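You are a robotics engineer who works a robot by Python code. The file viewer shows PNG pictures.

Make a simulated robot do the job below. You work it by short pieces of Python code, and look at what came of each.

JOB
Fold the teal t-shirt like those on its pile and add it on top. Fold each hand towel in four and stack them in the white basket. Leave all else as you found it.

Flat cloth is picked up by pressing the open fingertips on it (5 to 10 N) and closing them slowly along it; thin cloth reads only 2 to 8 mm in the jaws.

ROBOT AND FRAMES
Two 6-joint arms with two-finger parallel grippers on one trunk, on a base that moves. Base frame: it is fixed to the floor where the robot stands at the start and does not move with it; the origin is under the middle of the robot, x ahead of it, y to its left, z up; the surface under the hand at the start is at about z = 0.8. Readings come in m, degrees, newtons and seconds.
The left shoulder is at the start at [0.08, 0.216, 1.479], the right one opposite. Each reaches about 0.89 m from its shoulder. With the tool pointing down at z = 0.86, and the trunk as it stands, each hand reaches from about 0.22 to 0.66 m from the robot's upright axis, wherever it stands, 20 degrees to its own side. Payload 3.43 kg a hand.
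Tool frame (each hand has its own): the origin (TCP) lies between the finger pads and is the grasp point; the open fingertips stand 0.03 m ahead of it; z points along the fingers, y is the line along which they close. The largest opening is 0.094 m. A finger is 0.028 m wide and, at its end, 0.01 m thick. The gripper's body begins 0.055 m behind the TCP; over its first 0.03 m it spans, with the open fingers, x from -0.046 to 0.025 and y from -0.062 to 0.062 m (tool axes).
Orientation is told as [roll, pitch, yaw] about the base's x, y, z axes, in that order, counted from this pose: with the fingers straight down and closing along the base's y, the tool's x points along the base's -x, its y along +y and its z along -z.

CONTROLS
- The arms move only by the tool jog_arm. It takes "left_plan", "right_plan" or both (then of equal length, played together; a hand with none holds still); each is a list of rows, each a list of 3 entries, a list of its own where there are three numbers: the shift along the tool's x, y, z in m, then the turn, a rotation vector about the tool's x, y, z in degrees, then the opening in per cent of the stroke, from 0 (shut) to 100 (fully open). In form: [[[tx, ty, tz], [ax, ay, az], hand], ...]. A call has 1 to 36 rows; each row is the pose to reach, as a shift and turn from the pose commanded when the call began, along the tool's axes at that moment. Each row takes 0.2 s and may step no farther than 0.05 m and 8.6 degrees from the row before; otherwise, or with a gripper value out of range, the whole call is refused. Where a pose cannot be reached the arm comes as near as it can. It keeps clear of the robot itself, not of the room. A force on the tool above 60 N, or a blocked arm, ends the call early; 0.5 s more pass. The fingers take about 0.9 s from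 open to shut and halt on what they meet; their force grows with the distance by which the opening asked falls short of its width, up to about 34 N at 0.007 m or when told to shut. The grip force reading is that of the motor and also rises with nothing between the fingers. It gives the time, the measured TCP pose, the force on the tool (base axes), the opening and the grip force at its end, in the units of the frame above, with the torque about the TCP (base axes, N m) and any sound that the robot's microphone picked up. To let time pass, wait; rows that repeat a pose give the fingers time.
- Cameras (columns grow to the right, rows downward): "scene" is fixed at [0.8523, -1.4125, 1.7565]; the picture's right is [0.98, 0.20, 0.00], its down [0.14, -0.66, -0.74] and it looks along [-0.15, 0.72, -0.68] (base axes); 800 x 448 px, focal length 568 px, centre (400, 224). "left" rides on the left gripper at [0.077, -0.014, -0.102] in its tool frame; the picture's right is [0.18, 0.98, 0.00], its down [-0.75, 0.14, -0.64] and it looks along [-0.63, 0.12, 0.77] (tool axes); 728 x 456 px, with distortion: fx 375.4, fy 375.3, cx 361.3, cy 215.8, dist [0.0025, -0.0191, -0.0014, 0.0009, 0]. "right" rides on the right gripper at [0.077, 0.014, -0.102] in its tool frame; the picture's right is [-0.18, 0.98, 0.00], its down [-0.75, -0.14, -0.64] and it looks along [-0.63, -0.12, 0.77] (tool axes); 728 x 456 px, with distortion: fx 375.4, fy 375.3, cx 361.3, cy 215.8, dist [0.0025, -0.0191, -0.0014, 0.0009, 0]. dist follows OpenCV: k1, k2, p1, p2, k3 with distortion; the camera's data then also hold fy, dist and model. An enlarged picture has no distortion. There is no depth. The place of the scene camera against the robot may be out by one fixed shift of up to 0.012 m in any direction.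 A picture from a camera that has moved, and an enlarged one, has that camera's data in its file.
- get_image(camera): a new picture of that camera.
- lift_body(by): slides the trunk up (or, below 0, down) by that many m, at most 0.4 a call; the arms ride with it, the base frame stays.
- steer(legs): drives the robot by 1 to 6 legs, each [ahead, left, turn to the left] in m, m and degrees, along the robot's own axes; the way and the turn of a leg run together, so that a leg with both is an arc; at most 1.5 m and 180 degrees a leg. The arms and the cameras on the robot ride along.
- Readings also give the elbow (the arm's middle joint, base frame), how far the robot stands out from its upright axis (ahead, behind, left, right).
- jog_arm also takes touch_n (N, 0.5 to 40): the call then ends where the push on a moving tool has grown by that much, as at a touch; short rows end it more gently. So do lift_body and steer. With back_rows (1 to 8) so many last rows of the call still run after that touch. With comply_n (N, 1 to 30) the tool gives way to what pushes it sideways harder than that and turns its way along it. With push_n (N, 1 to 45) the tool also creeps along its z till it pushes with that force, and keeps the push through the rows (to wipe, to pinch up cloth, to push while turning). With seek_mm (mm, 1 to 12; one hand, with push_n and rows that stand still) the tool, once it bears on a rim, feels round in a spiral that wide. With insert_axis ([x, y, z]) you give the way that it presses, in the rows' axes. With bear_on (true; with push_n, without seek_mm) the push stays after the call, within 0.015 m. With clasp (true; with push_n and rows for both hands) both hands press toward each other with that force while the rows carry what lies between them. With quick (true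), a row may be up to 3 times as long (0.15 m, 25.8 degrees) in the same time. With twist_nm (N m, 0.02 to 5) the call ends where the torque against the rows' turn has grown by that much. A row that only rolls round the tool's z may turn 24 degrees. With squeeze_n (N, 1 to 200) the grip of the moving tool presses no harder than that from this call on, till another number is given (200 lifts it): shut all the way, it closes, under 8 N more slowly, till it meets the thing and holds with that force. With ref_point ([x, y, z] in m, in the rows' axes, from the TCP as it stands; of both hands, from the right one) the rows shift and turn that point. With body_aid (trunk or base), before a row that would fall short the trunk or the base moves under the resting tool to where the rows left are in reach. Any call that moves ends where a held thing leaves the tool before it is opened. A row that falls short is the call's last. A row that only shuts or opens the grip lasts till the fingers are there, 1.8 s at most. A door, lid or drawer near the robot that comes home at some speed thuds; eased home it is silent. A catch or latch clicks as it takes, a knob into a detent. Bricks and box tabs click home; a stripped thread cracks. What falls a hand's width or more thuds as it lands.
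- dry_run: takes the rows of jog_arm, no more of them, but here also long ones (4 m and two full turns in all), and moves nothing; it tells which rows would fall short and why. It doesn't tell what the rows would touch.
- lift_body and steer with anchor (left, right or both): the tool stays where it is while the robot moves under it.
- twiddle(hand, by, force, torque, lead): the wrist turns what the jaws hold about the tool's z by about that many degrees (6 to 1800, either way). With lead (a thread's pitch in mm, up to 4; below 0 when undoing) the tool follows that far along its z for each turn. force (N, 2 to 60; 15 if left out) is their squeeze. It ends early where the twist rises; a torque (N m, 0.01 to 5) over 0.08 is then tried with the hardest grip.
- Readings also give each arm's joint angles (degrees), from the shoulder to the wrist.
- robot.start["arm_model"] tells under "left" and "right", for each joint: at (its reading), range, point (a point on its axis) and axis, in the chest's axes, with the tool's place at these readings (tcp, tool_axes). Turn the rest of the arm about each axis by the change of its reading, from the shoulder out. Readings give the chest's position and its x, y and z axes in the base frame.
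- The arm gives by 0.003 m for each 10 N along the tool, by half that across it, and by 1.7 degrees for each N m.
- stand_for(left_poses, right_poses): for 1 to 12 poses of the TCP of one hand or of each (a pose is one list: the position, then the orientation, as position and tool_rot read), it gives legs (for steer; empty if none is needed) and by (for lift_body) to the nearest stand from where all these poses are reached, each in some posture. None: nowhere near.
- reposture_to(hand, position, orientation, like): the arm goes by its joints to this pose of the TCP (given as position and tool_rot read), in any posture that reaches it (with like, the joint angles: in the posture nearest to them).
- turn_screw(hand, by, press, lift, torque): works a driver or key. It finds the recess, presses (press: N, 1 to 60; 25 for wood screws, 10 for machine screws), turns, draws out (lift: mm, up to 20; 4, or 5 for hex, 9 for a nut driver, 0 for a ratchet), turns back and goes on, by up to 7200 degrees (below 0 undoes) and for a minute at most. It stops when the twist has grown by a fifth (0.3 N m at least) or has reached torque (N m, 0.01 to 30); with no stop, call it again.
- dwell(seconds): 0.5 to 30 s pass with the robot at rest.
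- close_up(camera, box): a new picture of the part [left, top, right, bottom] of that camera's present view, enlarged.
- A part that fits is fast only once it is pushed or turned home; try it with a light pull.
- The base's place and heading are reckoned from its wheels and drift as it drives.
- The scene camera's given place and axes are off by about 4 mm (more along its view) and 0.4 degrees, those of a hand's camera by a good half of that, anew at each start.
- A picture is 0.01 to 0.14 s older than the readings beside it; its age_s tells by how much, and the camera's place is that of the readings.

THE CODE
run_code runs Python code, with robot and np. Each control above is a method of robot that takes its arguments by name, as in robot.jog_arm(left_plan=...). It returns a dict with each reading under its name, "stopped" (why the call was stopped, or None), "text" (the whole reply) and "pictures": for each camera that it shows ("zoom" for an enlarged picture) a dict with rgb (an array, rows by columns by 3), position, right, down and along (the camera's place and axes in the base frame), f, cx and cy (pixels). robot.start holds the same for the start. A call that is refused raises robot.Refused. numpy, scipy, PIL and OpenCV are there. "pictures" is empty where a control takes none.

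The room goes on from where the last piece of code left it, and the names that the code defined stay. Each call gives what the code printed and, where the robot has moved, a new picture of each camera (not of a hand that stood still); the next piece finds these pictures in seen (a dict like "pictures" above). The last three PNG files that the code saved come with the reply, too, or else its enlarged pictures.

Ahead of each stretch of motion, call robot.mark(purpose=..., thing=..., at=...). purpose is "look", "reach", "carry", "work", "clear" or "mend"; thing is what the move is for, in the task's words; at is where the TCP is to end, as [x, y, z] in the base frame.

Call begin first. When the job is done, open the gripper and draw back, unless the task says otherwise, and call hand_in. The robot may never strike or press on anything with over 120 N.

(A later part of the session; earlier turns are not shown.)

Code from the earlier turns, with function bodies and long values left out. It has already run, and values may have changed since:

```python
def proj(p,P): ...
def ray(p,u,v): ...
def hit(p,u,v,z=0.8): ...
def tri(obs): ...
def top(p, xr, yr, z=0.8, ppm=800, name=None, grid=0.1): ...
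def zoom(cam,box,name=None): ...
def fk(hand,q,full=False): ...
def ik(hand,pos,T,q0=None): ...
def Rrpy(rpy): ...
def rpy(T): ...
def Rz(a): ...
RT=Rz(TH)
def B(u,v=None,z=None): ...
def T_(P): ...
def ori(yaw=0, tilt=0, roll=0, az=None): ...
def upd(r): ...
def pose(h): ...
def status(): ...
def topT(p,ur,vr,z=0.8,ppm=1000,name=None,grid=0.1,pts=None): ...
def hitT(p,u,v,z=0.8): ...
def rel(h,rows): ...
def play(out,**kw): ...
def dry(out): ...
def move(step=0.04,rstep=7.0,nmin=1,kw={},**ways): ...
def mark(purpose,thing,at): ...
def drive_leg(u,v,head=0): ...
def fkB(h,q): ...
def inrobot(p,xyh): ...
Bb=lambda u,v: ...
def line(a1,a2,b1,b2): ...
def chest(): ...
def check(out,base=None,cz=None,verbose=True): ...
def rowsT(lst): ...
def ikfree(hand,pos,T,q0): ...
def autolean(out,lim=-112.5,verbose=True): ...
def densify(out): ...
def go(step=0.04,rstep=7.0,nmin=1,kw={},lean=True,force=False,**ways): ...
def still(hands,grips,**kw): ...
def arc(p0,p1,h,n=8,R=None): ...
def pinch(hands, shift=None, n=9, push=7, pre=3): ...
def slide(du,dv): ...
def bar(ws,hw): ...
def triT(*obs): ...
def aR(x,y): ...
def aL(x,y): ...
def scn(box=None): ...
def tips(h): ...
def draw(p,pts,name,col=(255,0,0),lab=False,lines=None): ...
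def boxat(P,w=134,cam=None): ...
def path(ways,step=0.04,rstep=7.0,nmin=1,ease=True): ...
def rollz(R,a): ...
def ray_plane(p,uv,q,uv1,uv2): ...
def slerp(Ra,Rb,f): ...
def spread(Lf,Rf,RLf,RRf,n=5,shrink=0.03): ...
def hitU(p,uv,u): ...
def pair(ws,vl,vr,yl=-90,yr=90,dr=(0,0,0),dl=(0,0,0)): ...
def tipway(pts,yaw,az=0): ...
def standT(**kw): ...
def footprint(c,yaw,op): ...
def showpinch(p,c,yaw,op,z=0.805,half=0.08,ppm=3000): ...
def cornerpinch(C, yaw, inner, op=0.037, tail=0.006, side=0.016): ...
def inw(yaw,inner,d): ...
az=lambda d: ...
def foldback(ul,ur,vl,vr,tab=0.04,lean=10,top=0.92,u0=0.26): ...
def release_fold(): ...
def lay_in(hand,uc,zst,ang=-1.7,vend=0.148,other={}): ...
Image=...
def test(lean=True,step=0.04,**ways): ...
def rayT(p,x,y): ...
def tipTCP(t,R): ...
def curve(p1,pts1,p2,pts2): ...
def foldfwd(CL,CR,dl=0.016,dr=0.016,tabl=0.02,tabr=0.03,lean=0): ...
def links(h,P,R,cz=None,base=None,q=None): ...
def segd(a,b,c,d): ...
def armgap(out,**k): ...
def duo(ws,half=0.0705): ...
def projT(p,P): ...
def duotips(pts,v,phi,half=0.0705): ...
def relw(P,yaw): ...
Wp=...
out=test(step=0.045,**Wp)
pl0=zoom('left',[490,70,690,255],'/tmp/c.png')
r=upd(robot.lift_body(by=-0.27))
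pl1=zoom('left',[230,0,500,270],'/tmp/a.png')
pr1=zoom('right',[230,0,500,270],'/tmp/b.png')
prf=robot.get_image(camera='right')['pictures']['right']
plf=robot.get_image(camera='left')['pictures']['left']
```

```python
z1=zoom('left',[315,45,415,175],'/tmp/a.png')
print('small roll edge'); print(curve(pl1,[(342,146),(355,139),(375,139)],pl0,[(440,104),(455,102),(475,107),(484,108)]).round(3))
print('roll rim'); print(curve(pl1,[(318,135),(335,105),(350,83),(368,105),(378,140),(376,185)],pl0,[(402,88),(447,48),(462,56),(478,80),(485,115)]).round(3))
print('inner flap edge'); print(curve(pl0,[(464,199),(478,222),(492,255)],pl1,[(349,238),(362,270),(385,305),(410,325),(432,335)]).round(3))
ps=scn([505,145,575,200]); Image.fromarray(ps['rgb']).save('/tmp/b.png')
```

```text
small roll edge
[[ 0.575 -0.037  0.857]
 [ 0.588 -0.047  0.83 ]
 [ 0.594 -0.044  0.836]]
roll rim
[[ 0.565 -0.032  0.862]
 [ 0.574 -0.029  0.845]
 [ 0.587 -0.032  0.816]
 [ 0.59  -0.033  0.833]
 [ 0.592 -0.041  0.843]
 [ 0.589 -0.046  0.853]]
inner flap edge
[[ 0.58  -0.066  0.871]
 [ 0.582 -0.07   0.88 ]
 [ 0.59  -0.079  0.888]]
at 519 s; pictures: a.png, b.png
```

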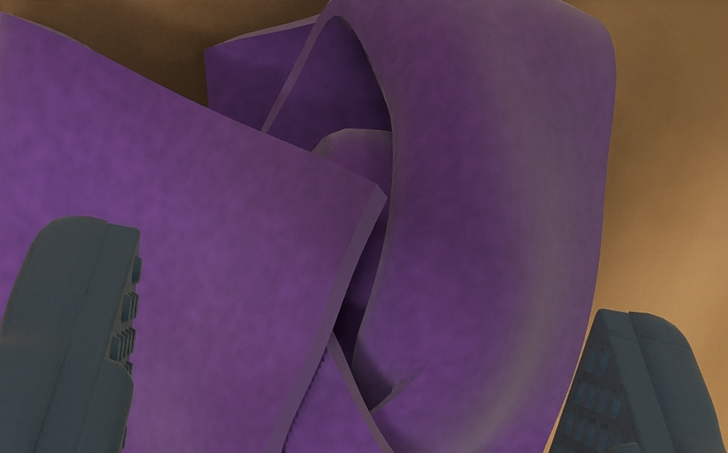

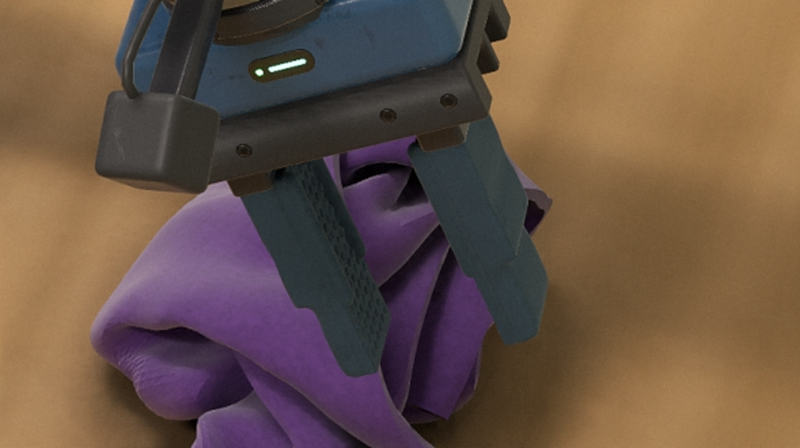

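```python
RL=ori(-122,6,az=-10); nf=np.array([0.848,-0.53,0]); far=np.array([0.5880,-0.0485,0.841]); op=0.034
t0=far-nf*op/2; t1=far-nf*0.003
for t in (t0,t1):
    print(dry(densify(path({'left':[(tipTCP(t,RL),RL,36)]},0.04,7,1)))[:100])
go(left=[(tipTCP(t0+[0,0,0.045],RL),RL,36)],step=0.025,lean=False); status()
z1=zoom('left',[270,60,460,240],'/tmp/a.png')
print('P2 again',triT((pl0,499,128),(pl1,375,170))[0],projT(z1,[0.5865,-0.0429,0.8591]))
```

```text
every row is in reach
every row is in reach
t 521.2 stopped None base [0.2296, -0.1038, -10.2] [-0.171 -0.134] chest z 1.2264
left uvz [ 0.5703 -0.0385  0.9158] rpy [   5.5    2.5 -121.6] F [-1.7, -0.4, 0.8] open 0.0336 gf 0.1 q [-10.1, 60.0, 0.0, 44.3, -0.3, -98.3, -111.4]
right uvz [ 0.6025 -0.2184  0.9274] rpy [-29.8  -2.7  90.5] F [-0.7, -0.2, 0.4] open 0.0379 gf 0.2 q [-11.9, 48.9, 0.0, 63.9, -3.2, -83.0, -78.5]
P2 again [0.5865, -0.0429, 0.8591] (np.float64(410.7654753077827), np.float64(158.7662309910887))
at 521 s; pictures: scene, left, a.png
```

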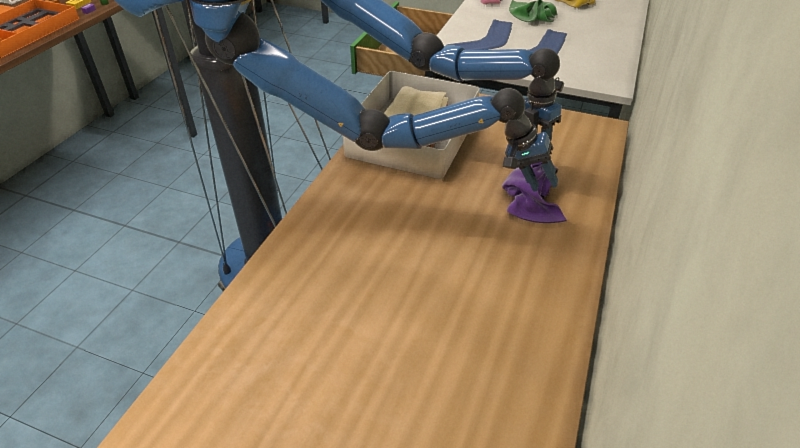

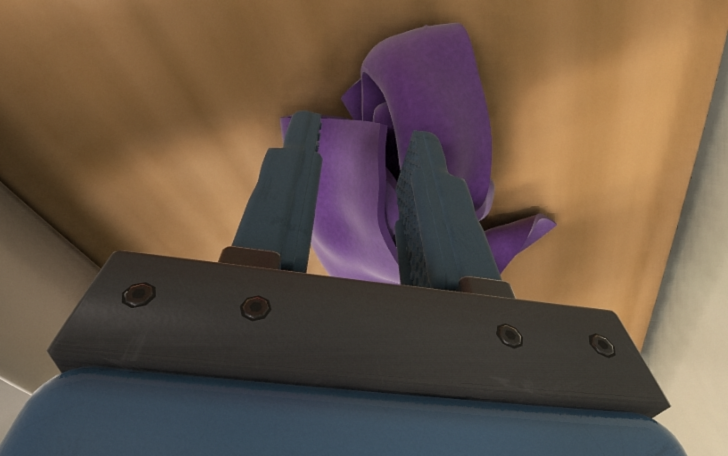

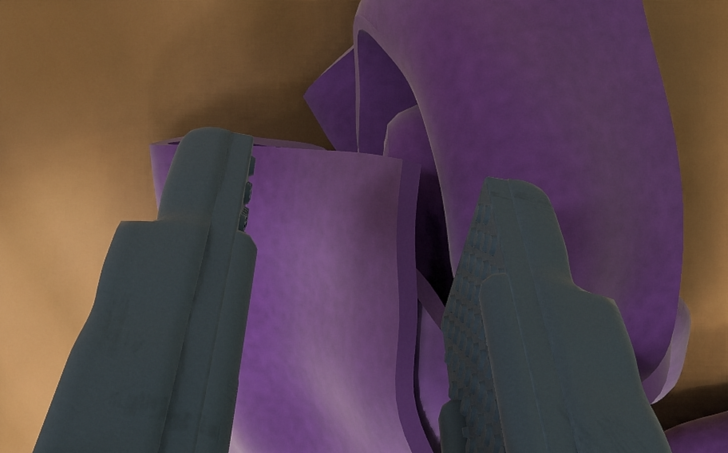

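```python
t0=t0+nf*0.001; t1=t1+nf*0.001
go(left=[(tipTCP(t0,RL),RL,36)],step=0.015,lean=False)
z1=zoom('left',[270,60,460,240],'/tmp/a.png')
go(left=[(tipTCP(t0*0.5+t1*0.5,RL),RL,18),(tipTCP(t1,RL),RL,0)],step=0.004,lean=False)
still(['left'],[0]); status()
z2=zoom('left',[270,60,460,240],'/tmp/b.png')
```

```text
t 524.0 stopped None base [0.2296, -0.1038, -10.2] [-0.171 -0.134] chest z 1.2264
left uvz [ 0.5827 -0.0469  0.8708] rpy [   5.5    2.3 -121.6] F [-1.0, 0.0, 2.7] open 0.0024 gf 33.6 q [-10.6, 65.7, 0.0, 24.5, -0.1, -84.2, -110.9]
right uvz [ 0.6024 -0.2183  0.9274] rpy [-29.8  -2.7  90.5] F [-0.8, 0.0, 0.2] open 0.0379 gf 0.1 q [-11.9, 48.9, 0.0, 63.9, -3.2, -83.0, -78.5]
at 524 s; pictures: scene, left, a.png, b.png
```

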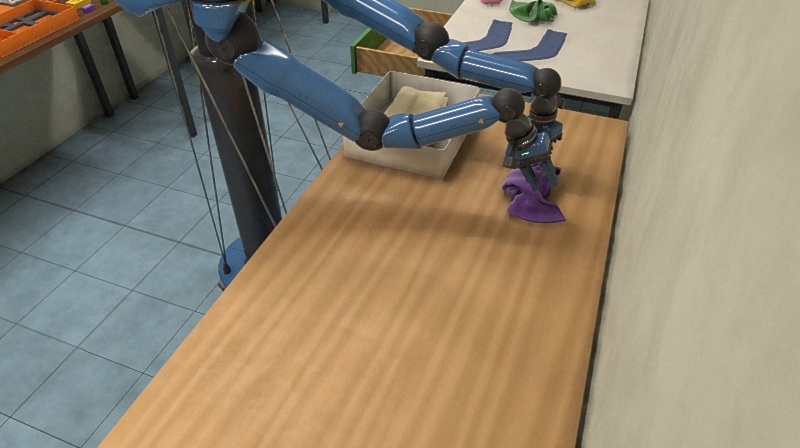

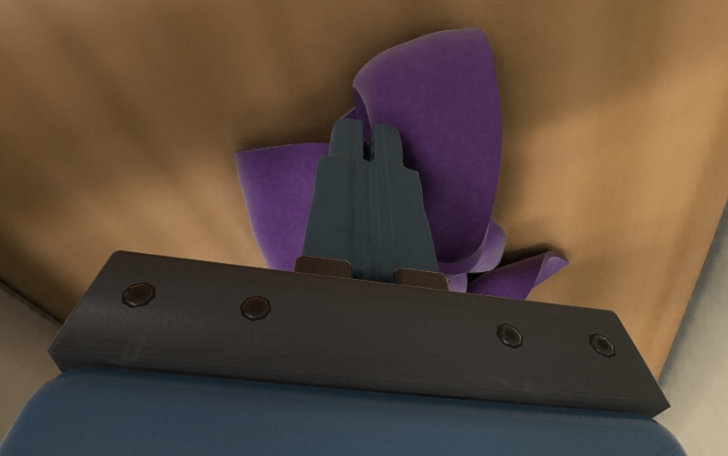

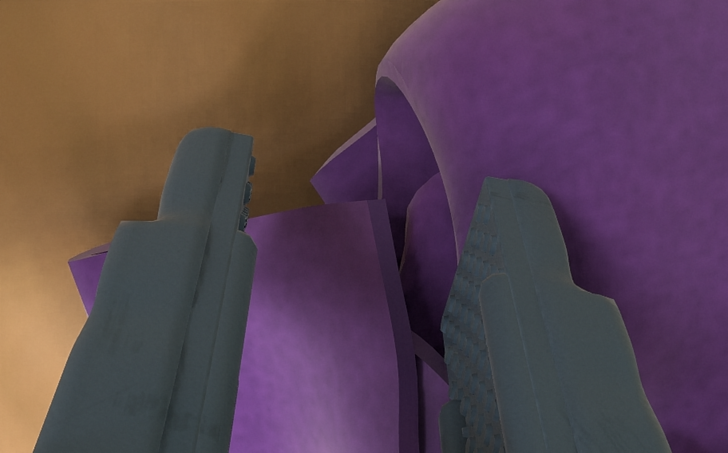

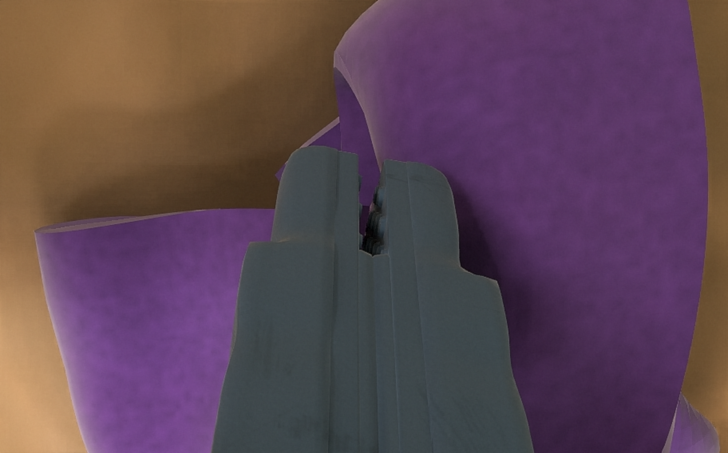

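```python
go(left=[(tipTCP(t1+[-0.01,-0.004,0.025],RL),RL,0)],step=0.012,lean=False); status()
z2=zoom('left',[270,60,460,240],'/tmp/b.png')
```

```text
t 525.7 stopped None base [0.2296, -0.1038, -10.2] [-0.171 -0.134] chest z 1.2264
left uvz [ 0.5732 -0.0513  0.8958] rpy [   5.6    2.3 -122.1] F [0.1, -2.4, 1.9] open 0.0024 gf 33.6 q [-11.1, 61.1, 0.0, 38.4, -0.1, -93.5, -110.9]
right uvz [ 0.6025 -0.2184  0.9274] rpy [-29.8  -2.7  90.5] F [-0.8, -0.2, 0.2] open 0.0379 gf 0.1 q [-11.9, 48.9, 0.0, 63.9, -3.2, -83.0, -78.5]
at 526 s; pictures: scene, left, b.png
```

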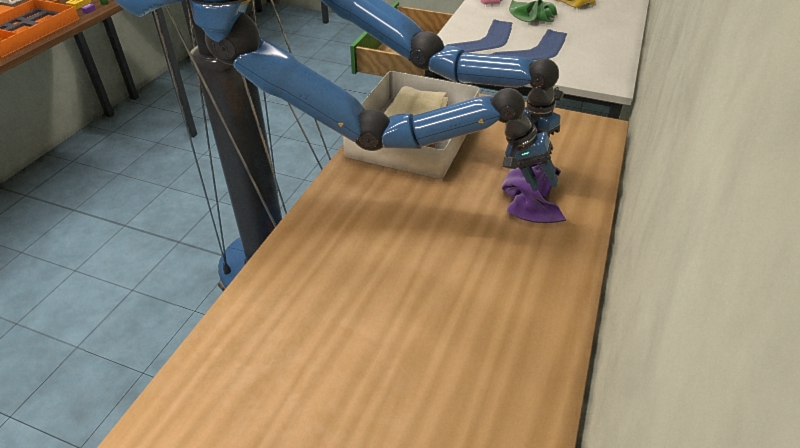

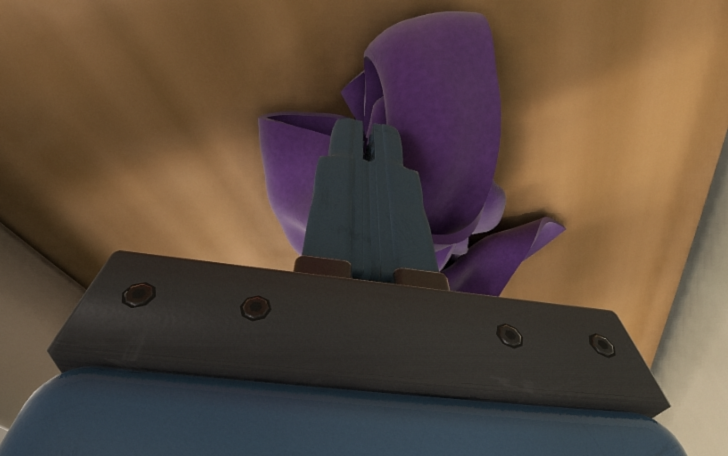

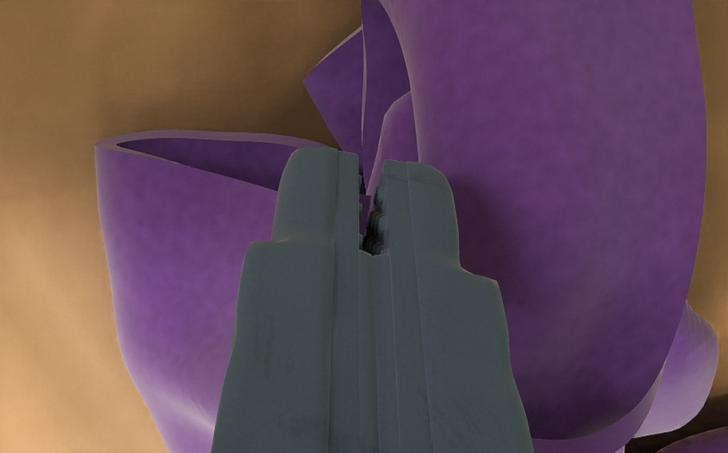

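```python
zc=zoom('left',[340,115,400,175],'/tmp/a.png')
P,R=pose('left'); c=R.T@(zc['position']-P); print(c)
for x,y in [(365,197)]:
    cc,d=rayT(z2,x,y); dd=R.T@(RT@d)
    for xx in (0.01,0.004,-0.002): print(xx,(c+dd*(xx-c[0])/dd[0]).round(4))
prf=robot.get_image(camera='right')['pictures']['right']
topT(prf,(0.48,0.72),(-0.28,0.0),z=0.806,ppm=2600,name='/tmp/c.png',grid=0.02)
def contactTCP(cpt,R,op):
    Rt=RT.T@R; ys=[s*(op/2+0.008) for s in (1,-1)]
    offs=[Rt@np.array([0,y,0.03]) for y in ys]; o=min(offs,key=lambda o:o[2]); return np.array(cpt)-o
for t in (25,30,35,40):
    Rr=ori(90,t,az=5); Pt=contactTCP((0.645,-0.205,0.803),Rr,0.036)
    print(t,Pt.round(3),dry(densify(path({'right':[(Pt,Rr,39)]},0.04,7,1)))[:110])
for u,v in [(0.55,-0.29),(0.56,-0.29),(0.57,-0.3)]:
    print(u,v,dry(densify(path({'right':[((u,v,0.835),ori(90),39)]},0.04,7,1)))[:110])
```

```text
[ 0.07733881 -0.01403385 -0.1017317 ]
0.01 [0.01   0.0002 0.0262]
0.004 [0.004  0.0015 0.0376]
-0.002 [-0.002   0.0027  0.049 ]
25 [ 0.656 -0.206  0.841] right hand would fall short: row 3, 4 (row 3: the arm is stretched; short by 0.008 m and 0.0 degrees; the last
30 [ 0.653 -0.207  0.842] right hand would fall short: row 4 (row 4: the arm is stretched; short by 0.005 m and 0.0 degrees; the last po
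35 [ 0.649 -0.207  0.842] every row is in reach
40 [ 0.646 -0.207  0.843] every row is in reach
0.55 -0.29 every row is in reach
0.56 -0.29 every row is in reach
0.57 -0.3 right hand would fall short: row 6 (row 6: the arm is stretched; short by 0.007 m and 2.0 degrees; the last po
at 526 s; pictures: scene, a.png, c.png
```

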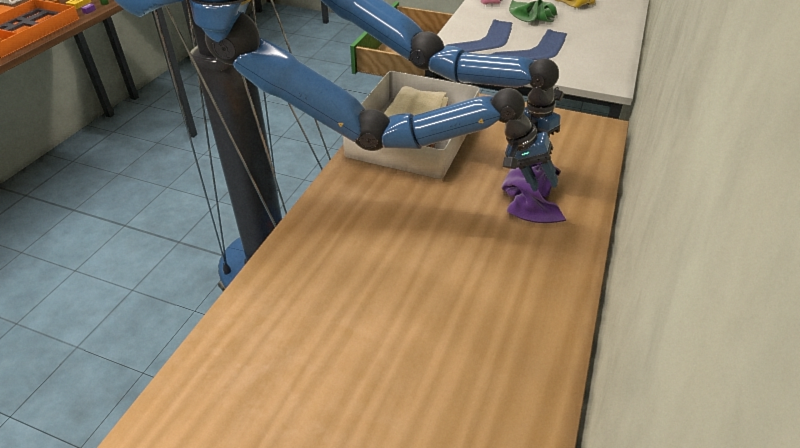

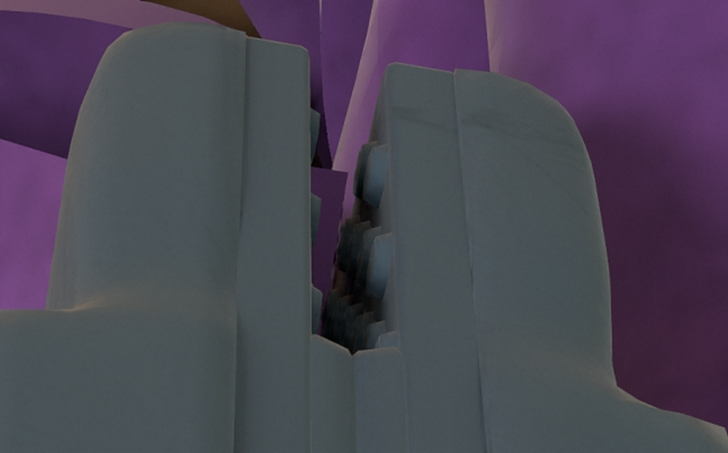

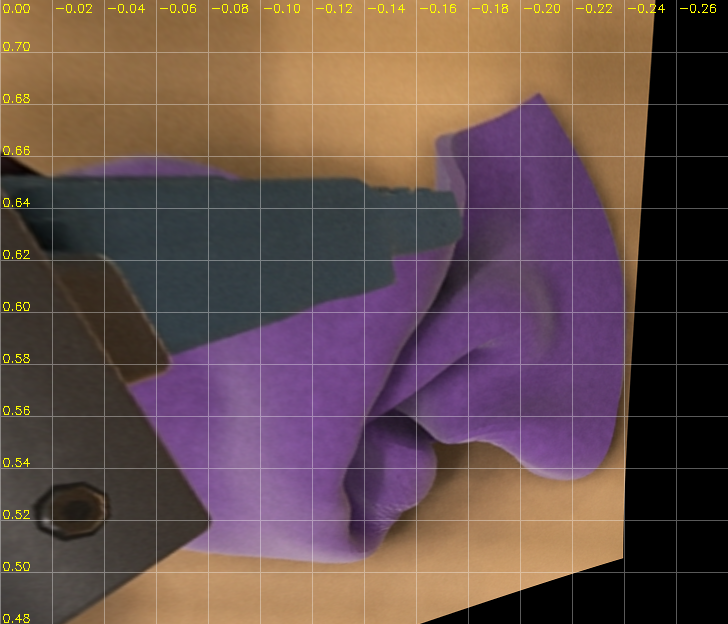

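```python
mark('reach','purple hand towel',(0.55,-0.26,0.836))
c0=np.array([0.636,-0.212,0.806]); c1=np.array([0.527,-0.266,0.806]); op=0.0365
R_0=ori(105,37,az=15)
go(right=[(contactTCP(c0+[0,0,0.03],R_0,op),R_0,39),(contactTCP(c0,R_0,op),R_0,39)],step=0.02,lean=False); status()
rows=[(B(contactTCP(c0,R_0,op)),R_0,39)]*4
N=11
for k in range(1,N+1):
    f=k/N; Rk=ori(105+5*f,37-29*f**1.2,az=15+5*f); rows.append((B(contactTCP(c0+(c1-c0)*f,Rk,op)),Rk,39))
print(dry({'right':rows})[:200])
z=zoom('right',[230,0,560,270],'/tmp/a.png')
```

```text
t 527.4 stopped None base [0.2296, -0.1038, -10.2] [-0.171 -0.134] chest z 1.2265
left uvz [ 0.5734 -0.0512  0.8958] rpy [   5.6    2.3 -122. ] F [-0.2, -2.5, 1.9] open 0.0024 gf 34.0 q [-11.1, 61.2, 0.0, 38.2, -0.1, -93.4, -110.9]
right uvz [ 0.6391 -0.2108  0.8469] rpy [-3.700e+01  1.000e-01  1.053e+02] F [0.5, 0.2, 0.2] open 0.0379 gf 0.1 q [-10.2, 50.1, 0.0, 44.5, 3.7, -57.8, -96.3]
every row is in reach
at 527 s; pictures: scene, right, a.png
```

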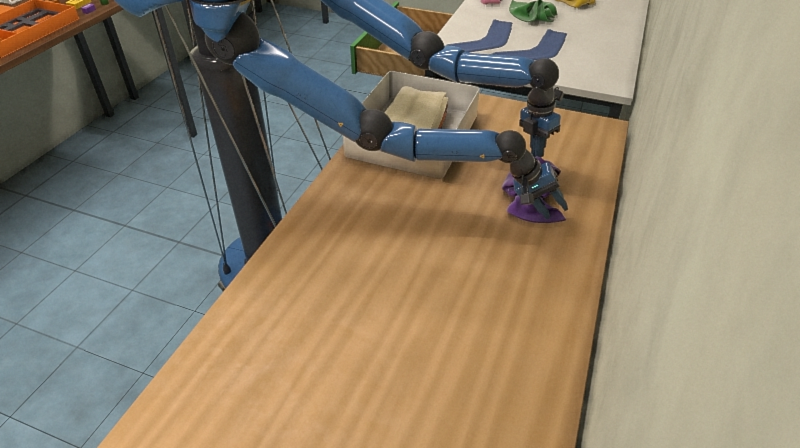

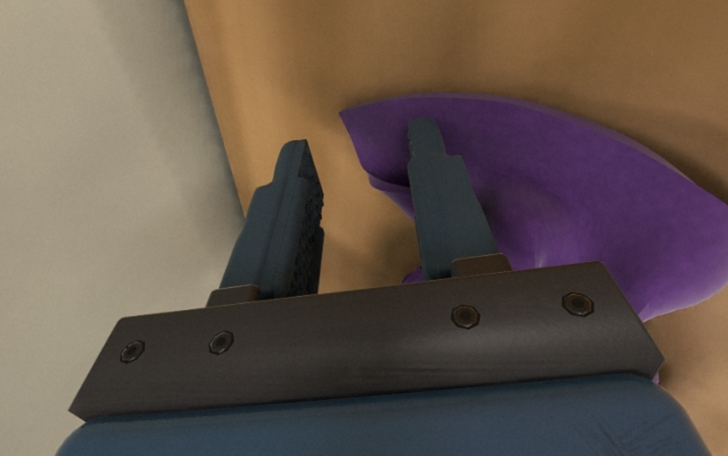

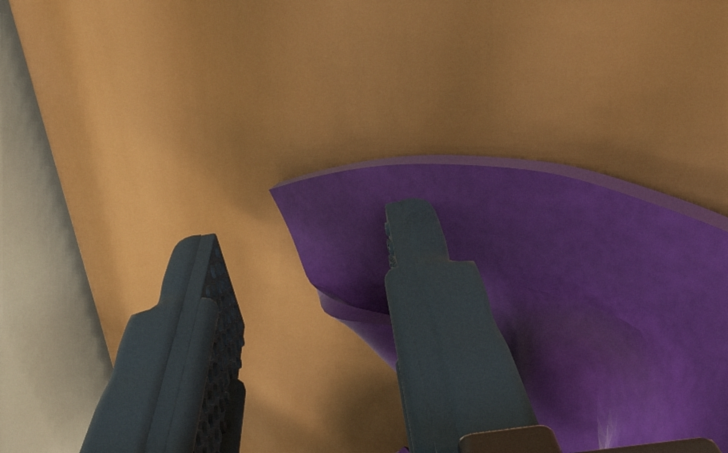

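```python
r=play({'right':rows},push_n=4.5); status()
prf=robot.get_image(camera='right')['pictures']['right']
z=zoom('right',[230,0,560,270],'/tmp/a.png')
topT(prf,(0.44,0.66),(-0.36,-0.12),z=0.806,ppm=2800,name='/tmp/c.png',grid=0.02)
zc=zoom('left',[340,115,400,175],'/tmp/b.png')
```

```text
t 530.9 stopped None base [0.2296, -0.1038, -10.2] [-0.171 -0.134] chest z 1.2264
left uvz [ 0.573  -0.051   0.8961] rpy [   5.6    2.3 -122. ] F [0.2, -2.6, 2.0] open 0.0024 gf 34.4 q [-11.1, 61.2, 0.0, 38.3, -0.1, -93.4, -110.9]
right uvz [ 0.5526 -0.2562  0.8374] rpy [-8.100e+00  1.000e-01  1.099e+02] F [1.4, 1.3, 7.9] open 0.0374 gf 0.1 q [-8.0, 50.7, 0.0, 48.6, 1.6, -91.4, -101.9]
at 531 s; pictures: scene, right, a.png, c.png, b.png
```

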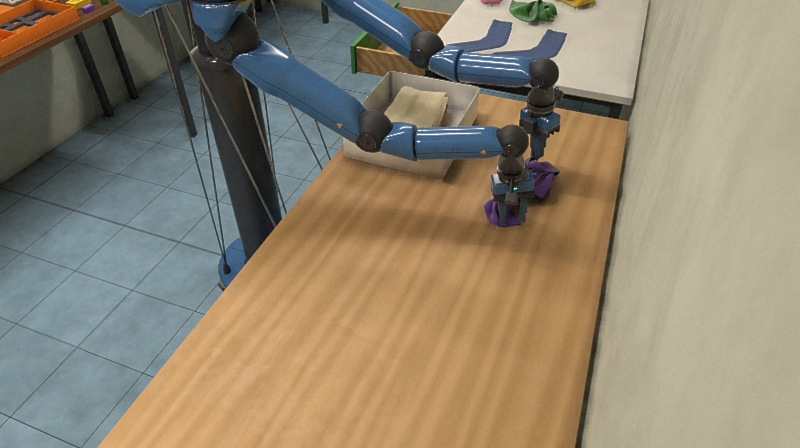

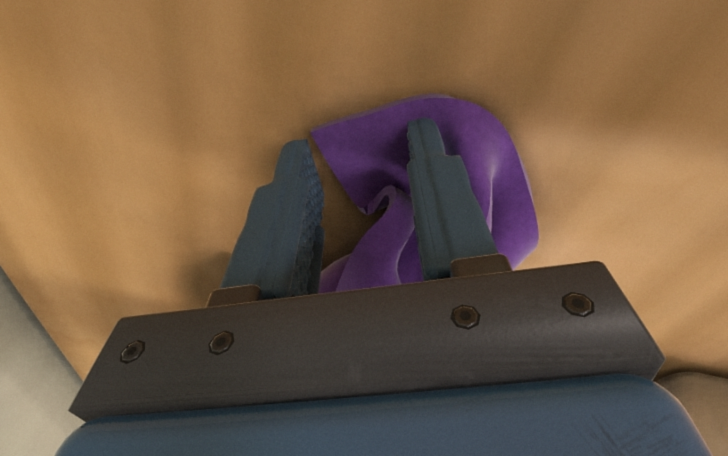

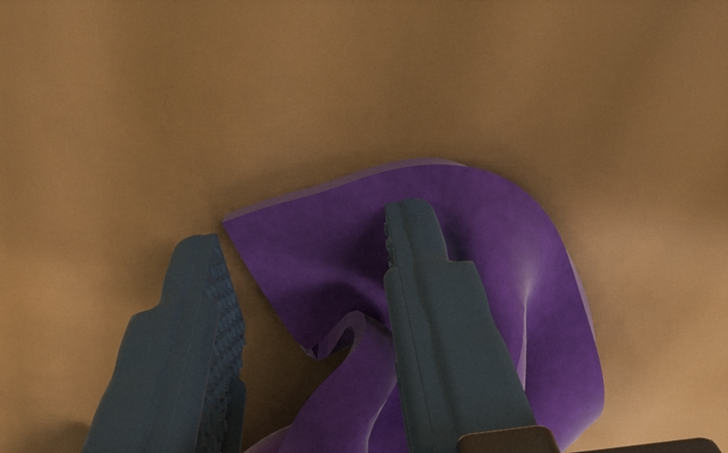

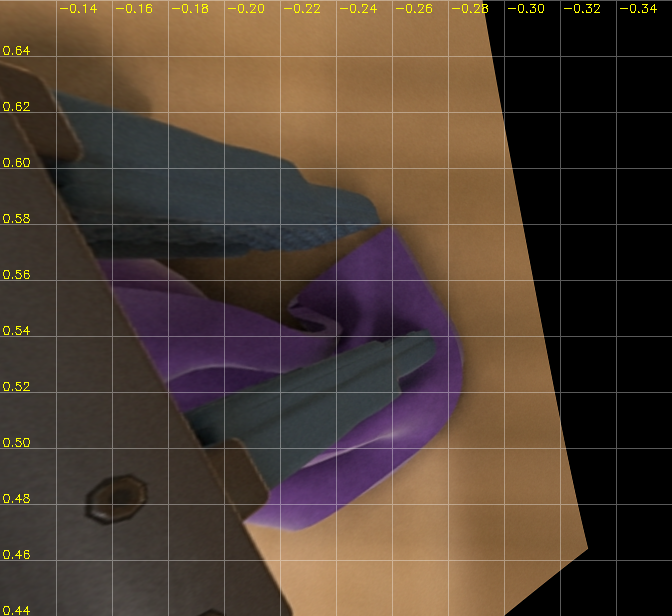

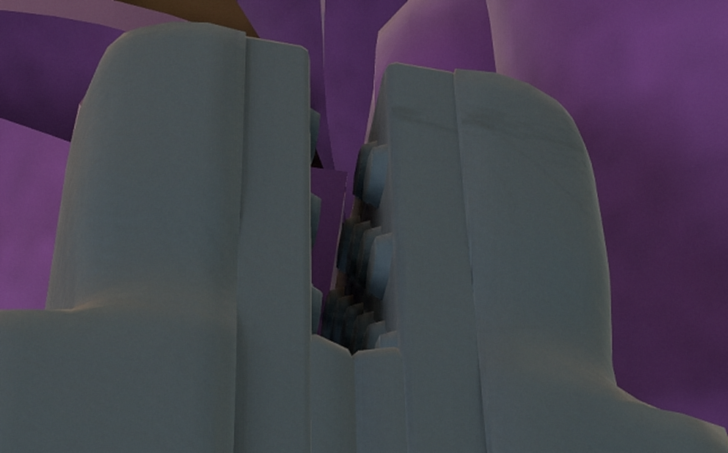

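```python
go(left=[((0.565,-0.045,0.94),ori(-110,8,az=-10),0)],step=0.015,lean=False)
cn=np.array([0.5305,-0.2655,0.0]); P,R=pose('right'); Rt=RT.T@R
cn=min([T_(P)+Rt@np.array([0,s*(op/2+0.008),0.03]) for s in (1,-1)],key=lambda o:o[2]); print(cn)
rows=[]
for k in range(1,6):
    f=k/5; Rk=ori(110+8*f,8-2*f,az=20+8*f); rows.append((B(contactTCP(cn+np.array([-0.008,-0.03,0])*f,Rk,op)),Rk,39))
r=play({'right':rows},push_n=4.5); status()
prf=robot.get_image(camera='right')['pictures']['right']
z=zoom('right',[230,0,560,270],'/tmp/a.png')
topT(prf,(0.44,0.66),(-0.38,-0.14),z=0.806,ppm=2800,name='/tmp/c.png',grid=0.02)
zc=zoom('left',[340,115,400,175],'/tmp/b.png')
```

```text
[ 0.53121978 -0.26406575  0.80383871]
t 534.3 stopped None base [0.2296, -0.1038, -10.2] [-0.171 -0.134] chest z 1.2265
left uvz [ 0.5653 -0.0454  0.9399] rpy [   7.7    1.3 -110.2] F [-0.5, -2.7, -0.4] open 0.0024 gf 34.3 q [-10.7, 58.6, 0.0, 51.4, 0.0, -102.1, -99.3]
right uvz [ 0.5433 -0.2824  0.837 ] rpy [ -6.3  -0.4 117.7] F [-0.2, 1.3, 5.0] open 0.037 gf 0.0 q [-5.4, 49.5, 0.0, 50.9, 2.8, -94.8, -112.1]
at 534 s; pictures: scene, right, left, a.png, c.png, b.png
```

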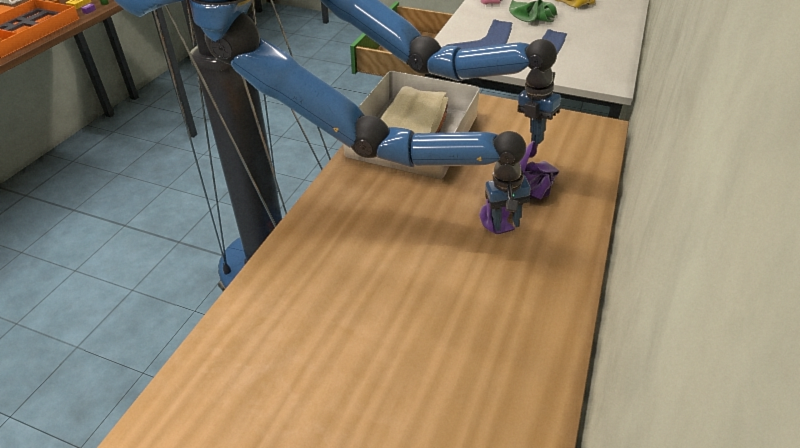

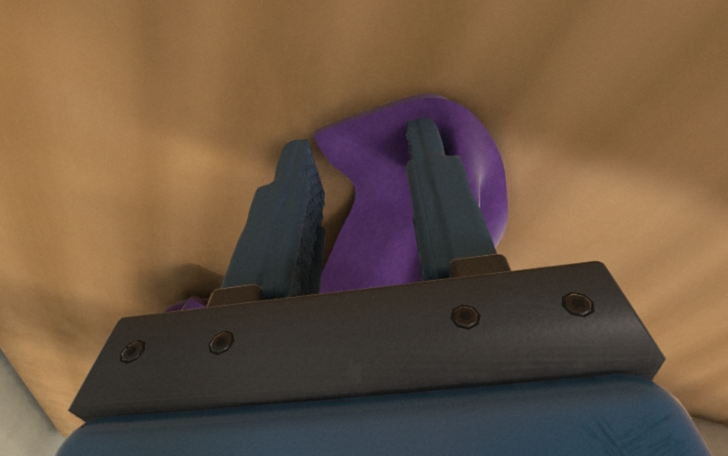

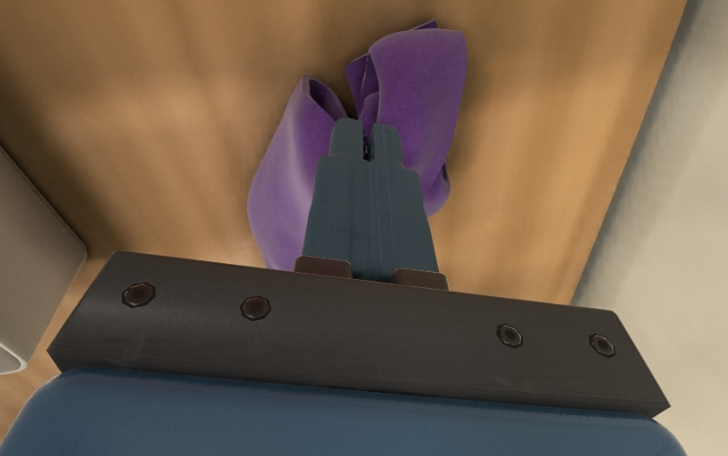

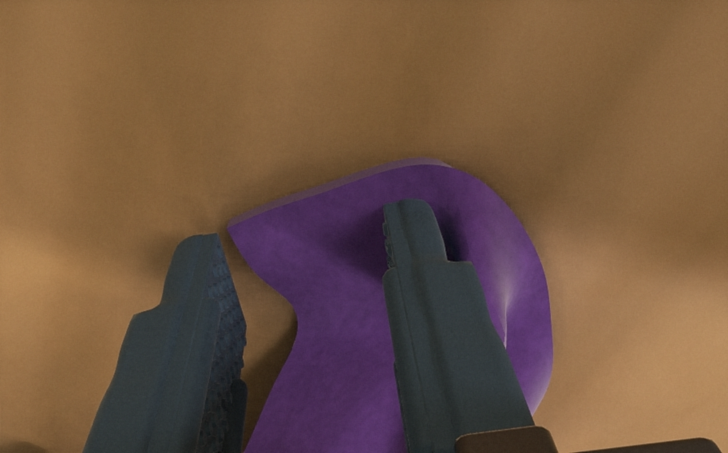

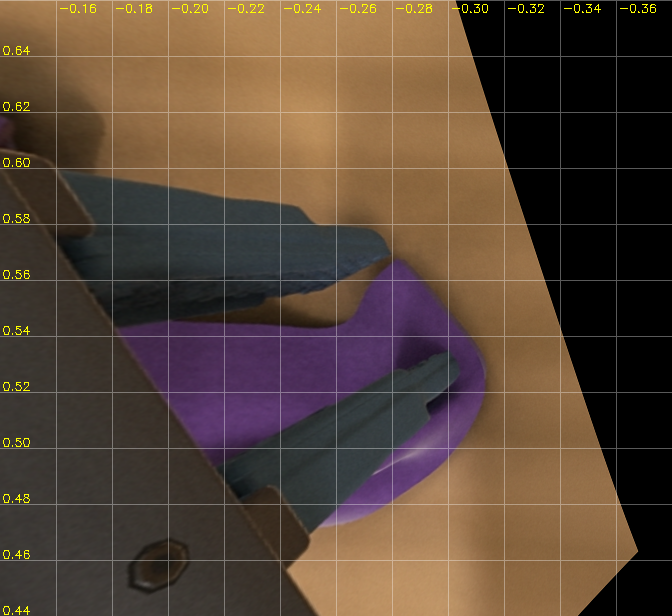

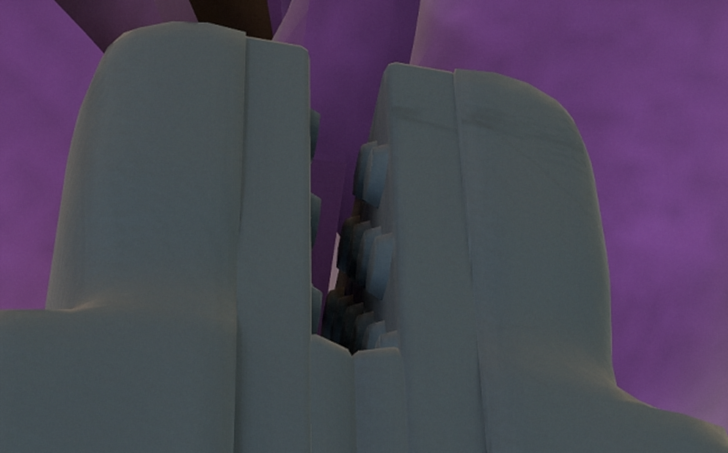

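```python
P,R=pose('right'); Rt=RT.T@R
nin=min([T_(P)+Rt@np.array([0,s*0.0185,0.03]) for s in (1,-1)],key=lambda o:o[2]); print(nin)
def fromnear(nin,R,op):
    Rt=RT.T@R; o=[Rt@np.array([0,s*op/2,0.03]) for s in (1,-1)]; o=min(o,key=lambda a:a[0]); return nin-o
Ra=ori(115,5,az=25); Rb=ori(113,0)
rows=[(B(fromnear(nin,Ra,0.031)),Ra,33),(B(fromnear(nin,Ra,0.031)),Ra,33),(B(fromnear(nin,ori(114,2.5,az=25),0.031)),ori(114,2.5,az=25),33),(B(fromnear(nin,Rb,0.031)),Rb,33)]
print(dry({'right':rows})[:100])
play({'right':rows}); z=zoom('right',[230,0,560,270],'/tmp/a.png')
pinch(['right'],None,pre=3,n=5,push=7); status()
z=zoom('right',[280,60,480,240],'/tmp/b.png')
```

```text
[ 0.52984253 -0.28926844  0.80515186]
every row is in reach
t 542.8 stopped None base [0.2296, -0.1038, -10.2] [-0.171 -0.134] chest z 1.2265
left uvz [ 0.5652 -0.0451  0.94  ] rpy [   7.8    1.3 -110.1] F [-0.2, -2.2, 0.0] open 0.0024 gf 34.3 q [-10.7, 58.6, 0.0, 51.4, -0.1, -102.1, -99.4]
right uvz [ 0.544  -0.2844  0.8344] rpy [  0.3   0.3 113. ] F [0.8, -1.9, 7.5] open 0.0062 gf 4.7 q [-6.3, 55.9, 0.0, 38.1, -0.3, -94.2, -107.0]
at 543 s; pictures: scene, right, a.png, b.png
```

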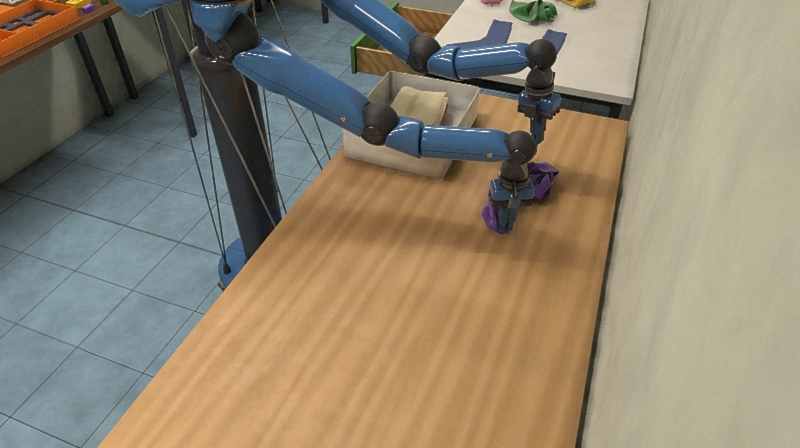

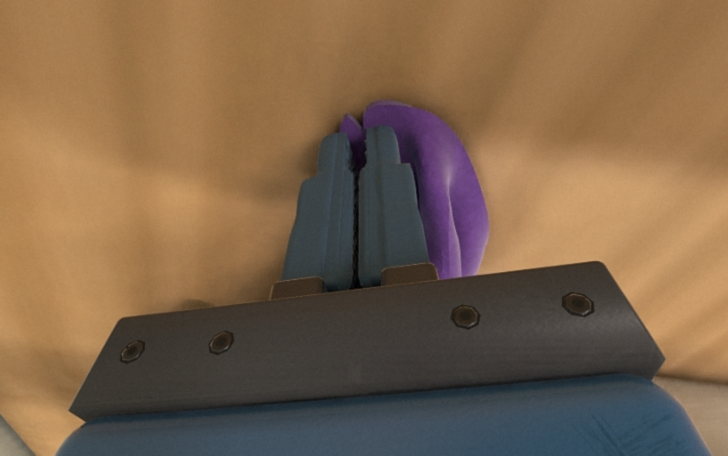

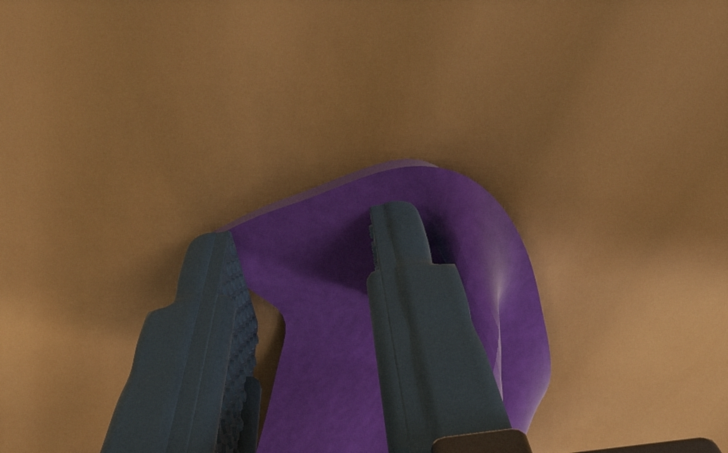

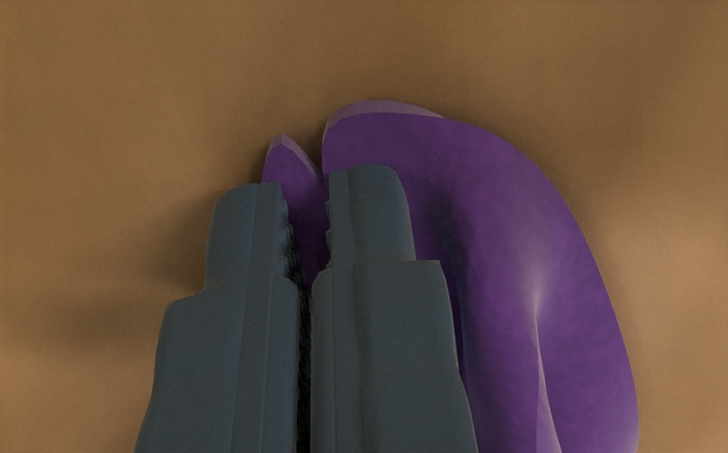

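```python
mark('work','purple hand towel',(0.535,-0.3,1.22))
go(left=[((0.56,-0.055,0.942),ori(-103,9,az=-5),0),((0.545,-0.065,0.95),ori(-90,14,az=0),0)],right=[((0.542,-0.288,0.88),ori(108,3,az=0),0),((0.54,-0.30,0.95),ori(95,14,az=0),0)],step=0.025)
r=upd(robot.lift_body(by=0.27)); status()
ps=scn([440,30,620,270]); Image.fromarray(ps['rgb']).save('/tmp/a.png')
zc=zoom('left',[340,115,400,175],'/tmp/b.png')
```

```text
t 548.4 stopped None base [0.2296, -0.1038, -10.2] [-0.171 -0.134] chest z 1.4957
left uvz [ 0.5464 -0.0648  1.219 ] rpy [ 13.9   0.1 -89.8] F [1.0, -1.0, 0.9] open 0.0024 gf 33.4 q [-13.7, 51.7, 0.0, 66.7, -3.5, -104.9, -77.2]
right uvz [ 0.5403 -0.301   1.2159] rpy [-13.8   1.4  95.3] F [-0.5, -0.3, 2.5] open 0.0034 gf 34.2 q [-5.1, 48.0, 0.0, 73.5, -1.3, -107.7, -91.2]
at 549 s; pictures: scene, right, left, a.png, b.png
```

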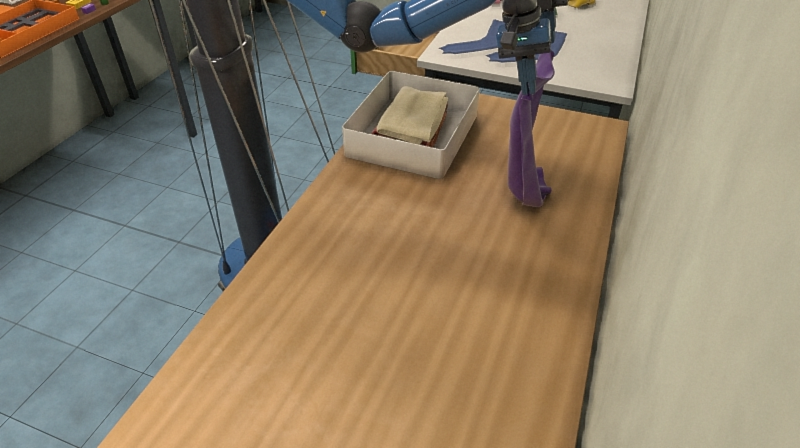

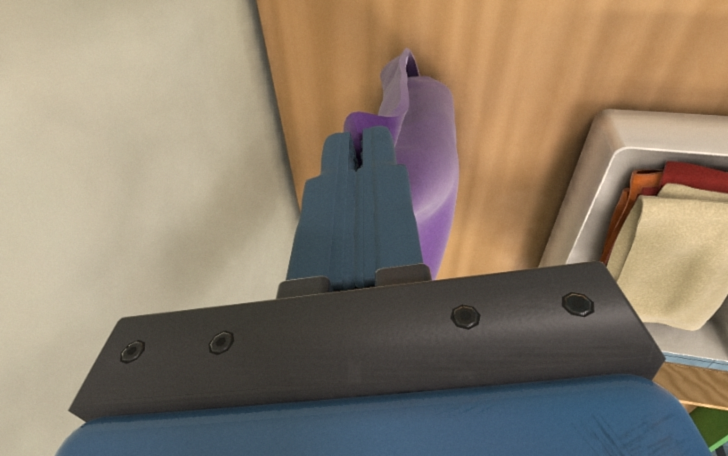

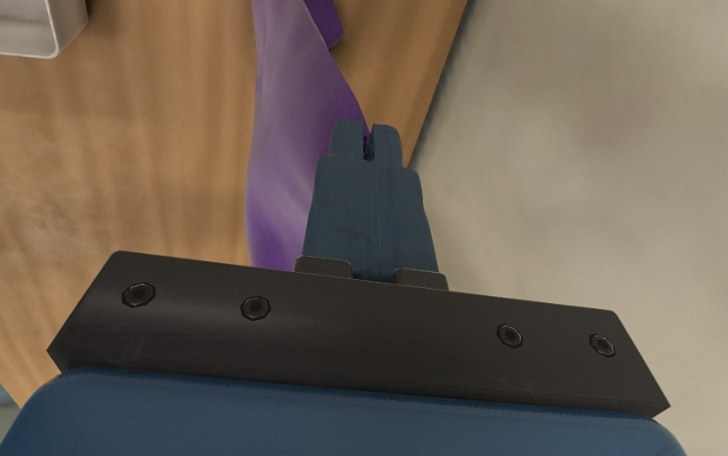

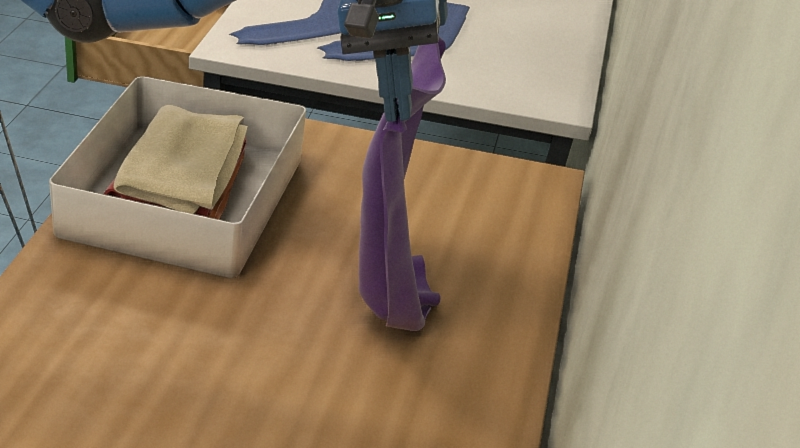

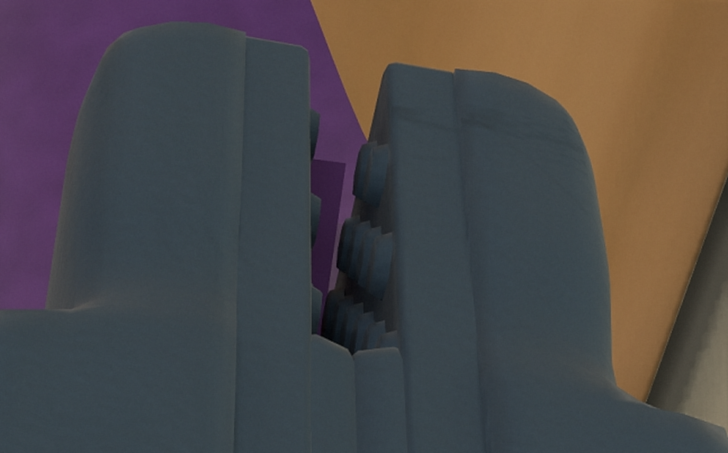

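```python
z0=zoom('right',[310,90,420,190],'/tmp/c.png')
go(left=[((0.545,-0.062,1.295),ori(-90,30,az=0),0)],right=[((0.545,-0.312,1.295),ori(92,30,az=0),0)],step=0.02); status()
ps=scn([440,0,620,270]); Image.fromarray(ps['rgb']).save('/tmp/a.png')
z1=zoom('right',[310,90,420,190],'/tmp/b.png')
```

```text
t 551.3 stopped None base [0.2296, -0.1038, -10.2] [-0.171 -0.134] chest z 1.4958
left uvz [ 0.5444 -0.0626  1.2958] rpy [ 29.8  -0.1 -90.1] F [-1.1, -2.5, 0.0] open 0.0024 gf 34.3 q [-14.8, 48.3, 0.0, 85.3, -7.5, -104.4, -78.8]
right uvz [ 0.5446 -0.3124  1.2963] rpy [-30.1   0.7  91.6] F [-1.1, -1.2, -1.0] open 0.0034 gf 33.4 q [-4.3, 46.1, 0.0, 89.9, -1.9, -105.9, -88.8]
at 552 s; pictures: scene, right, left, c.png, a.png, b.png
```

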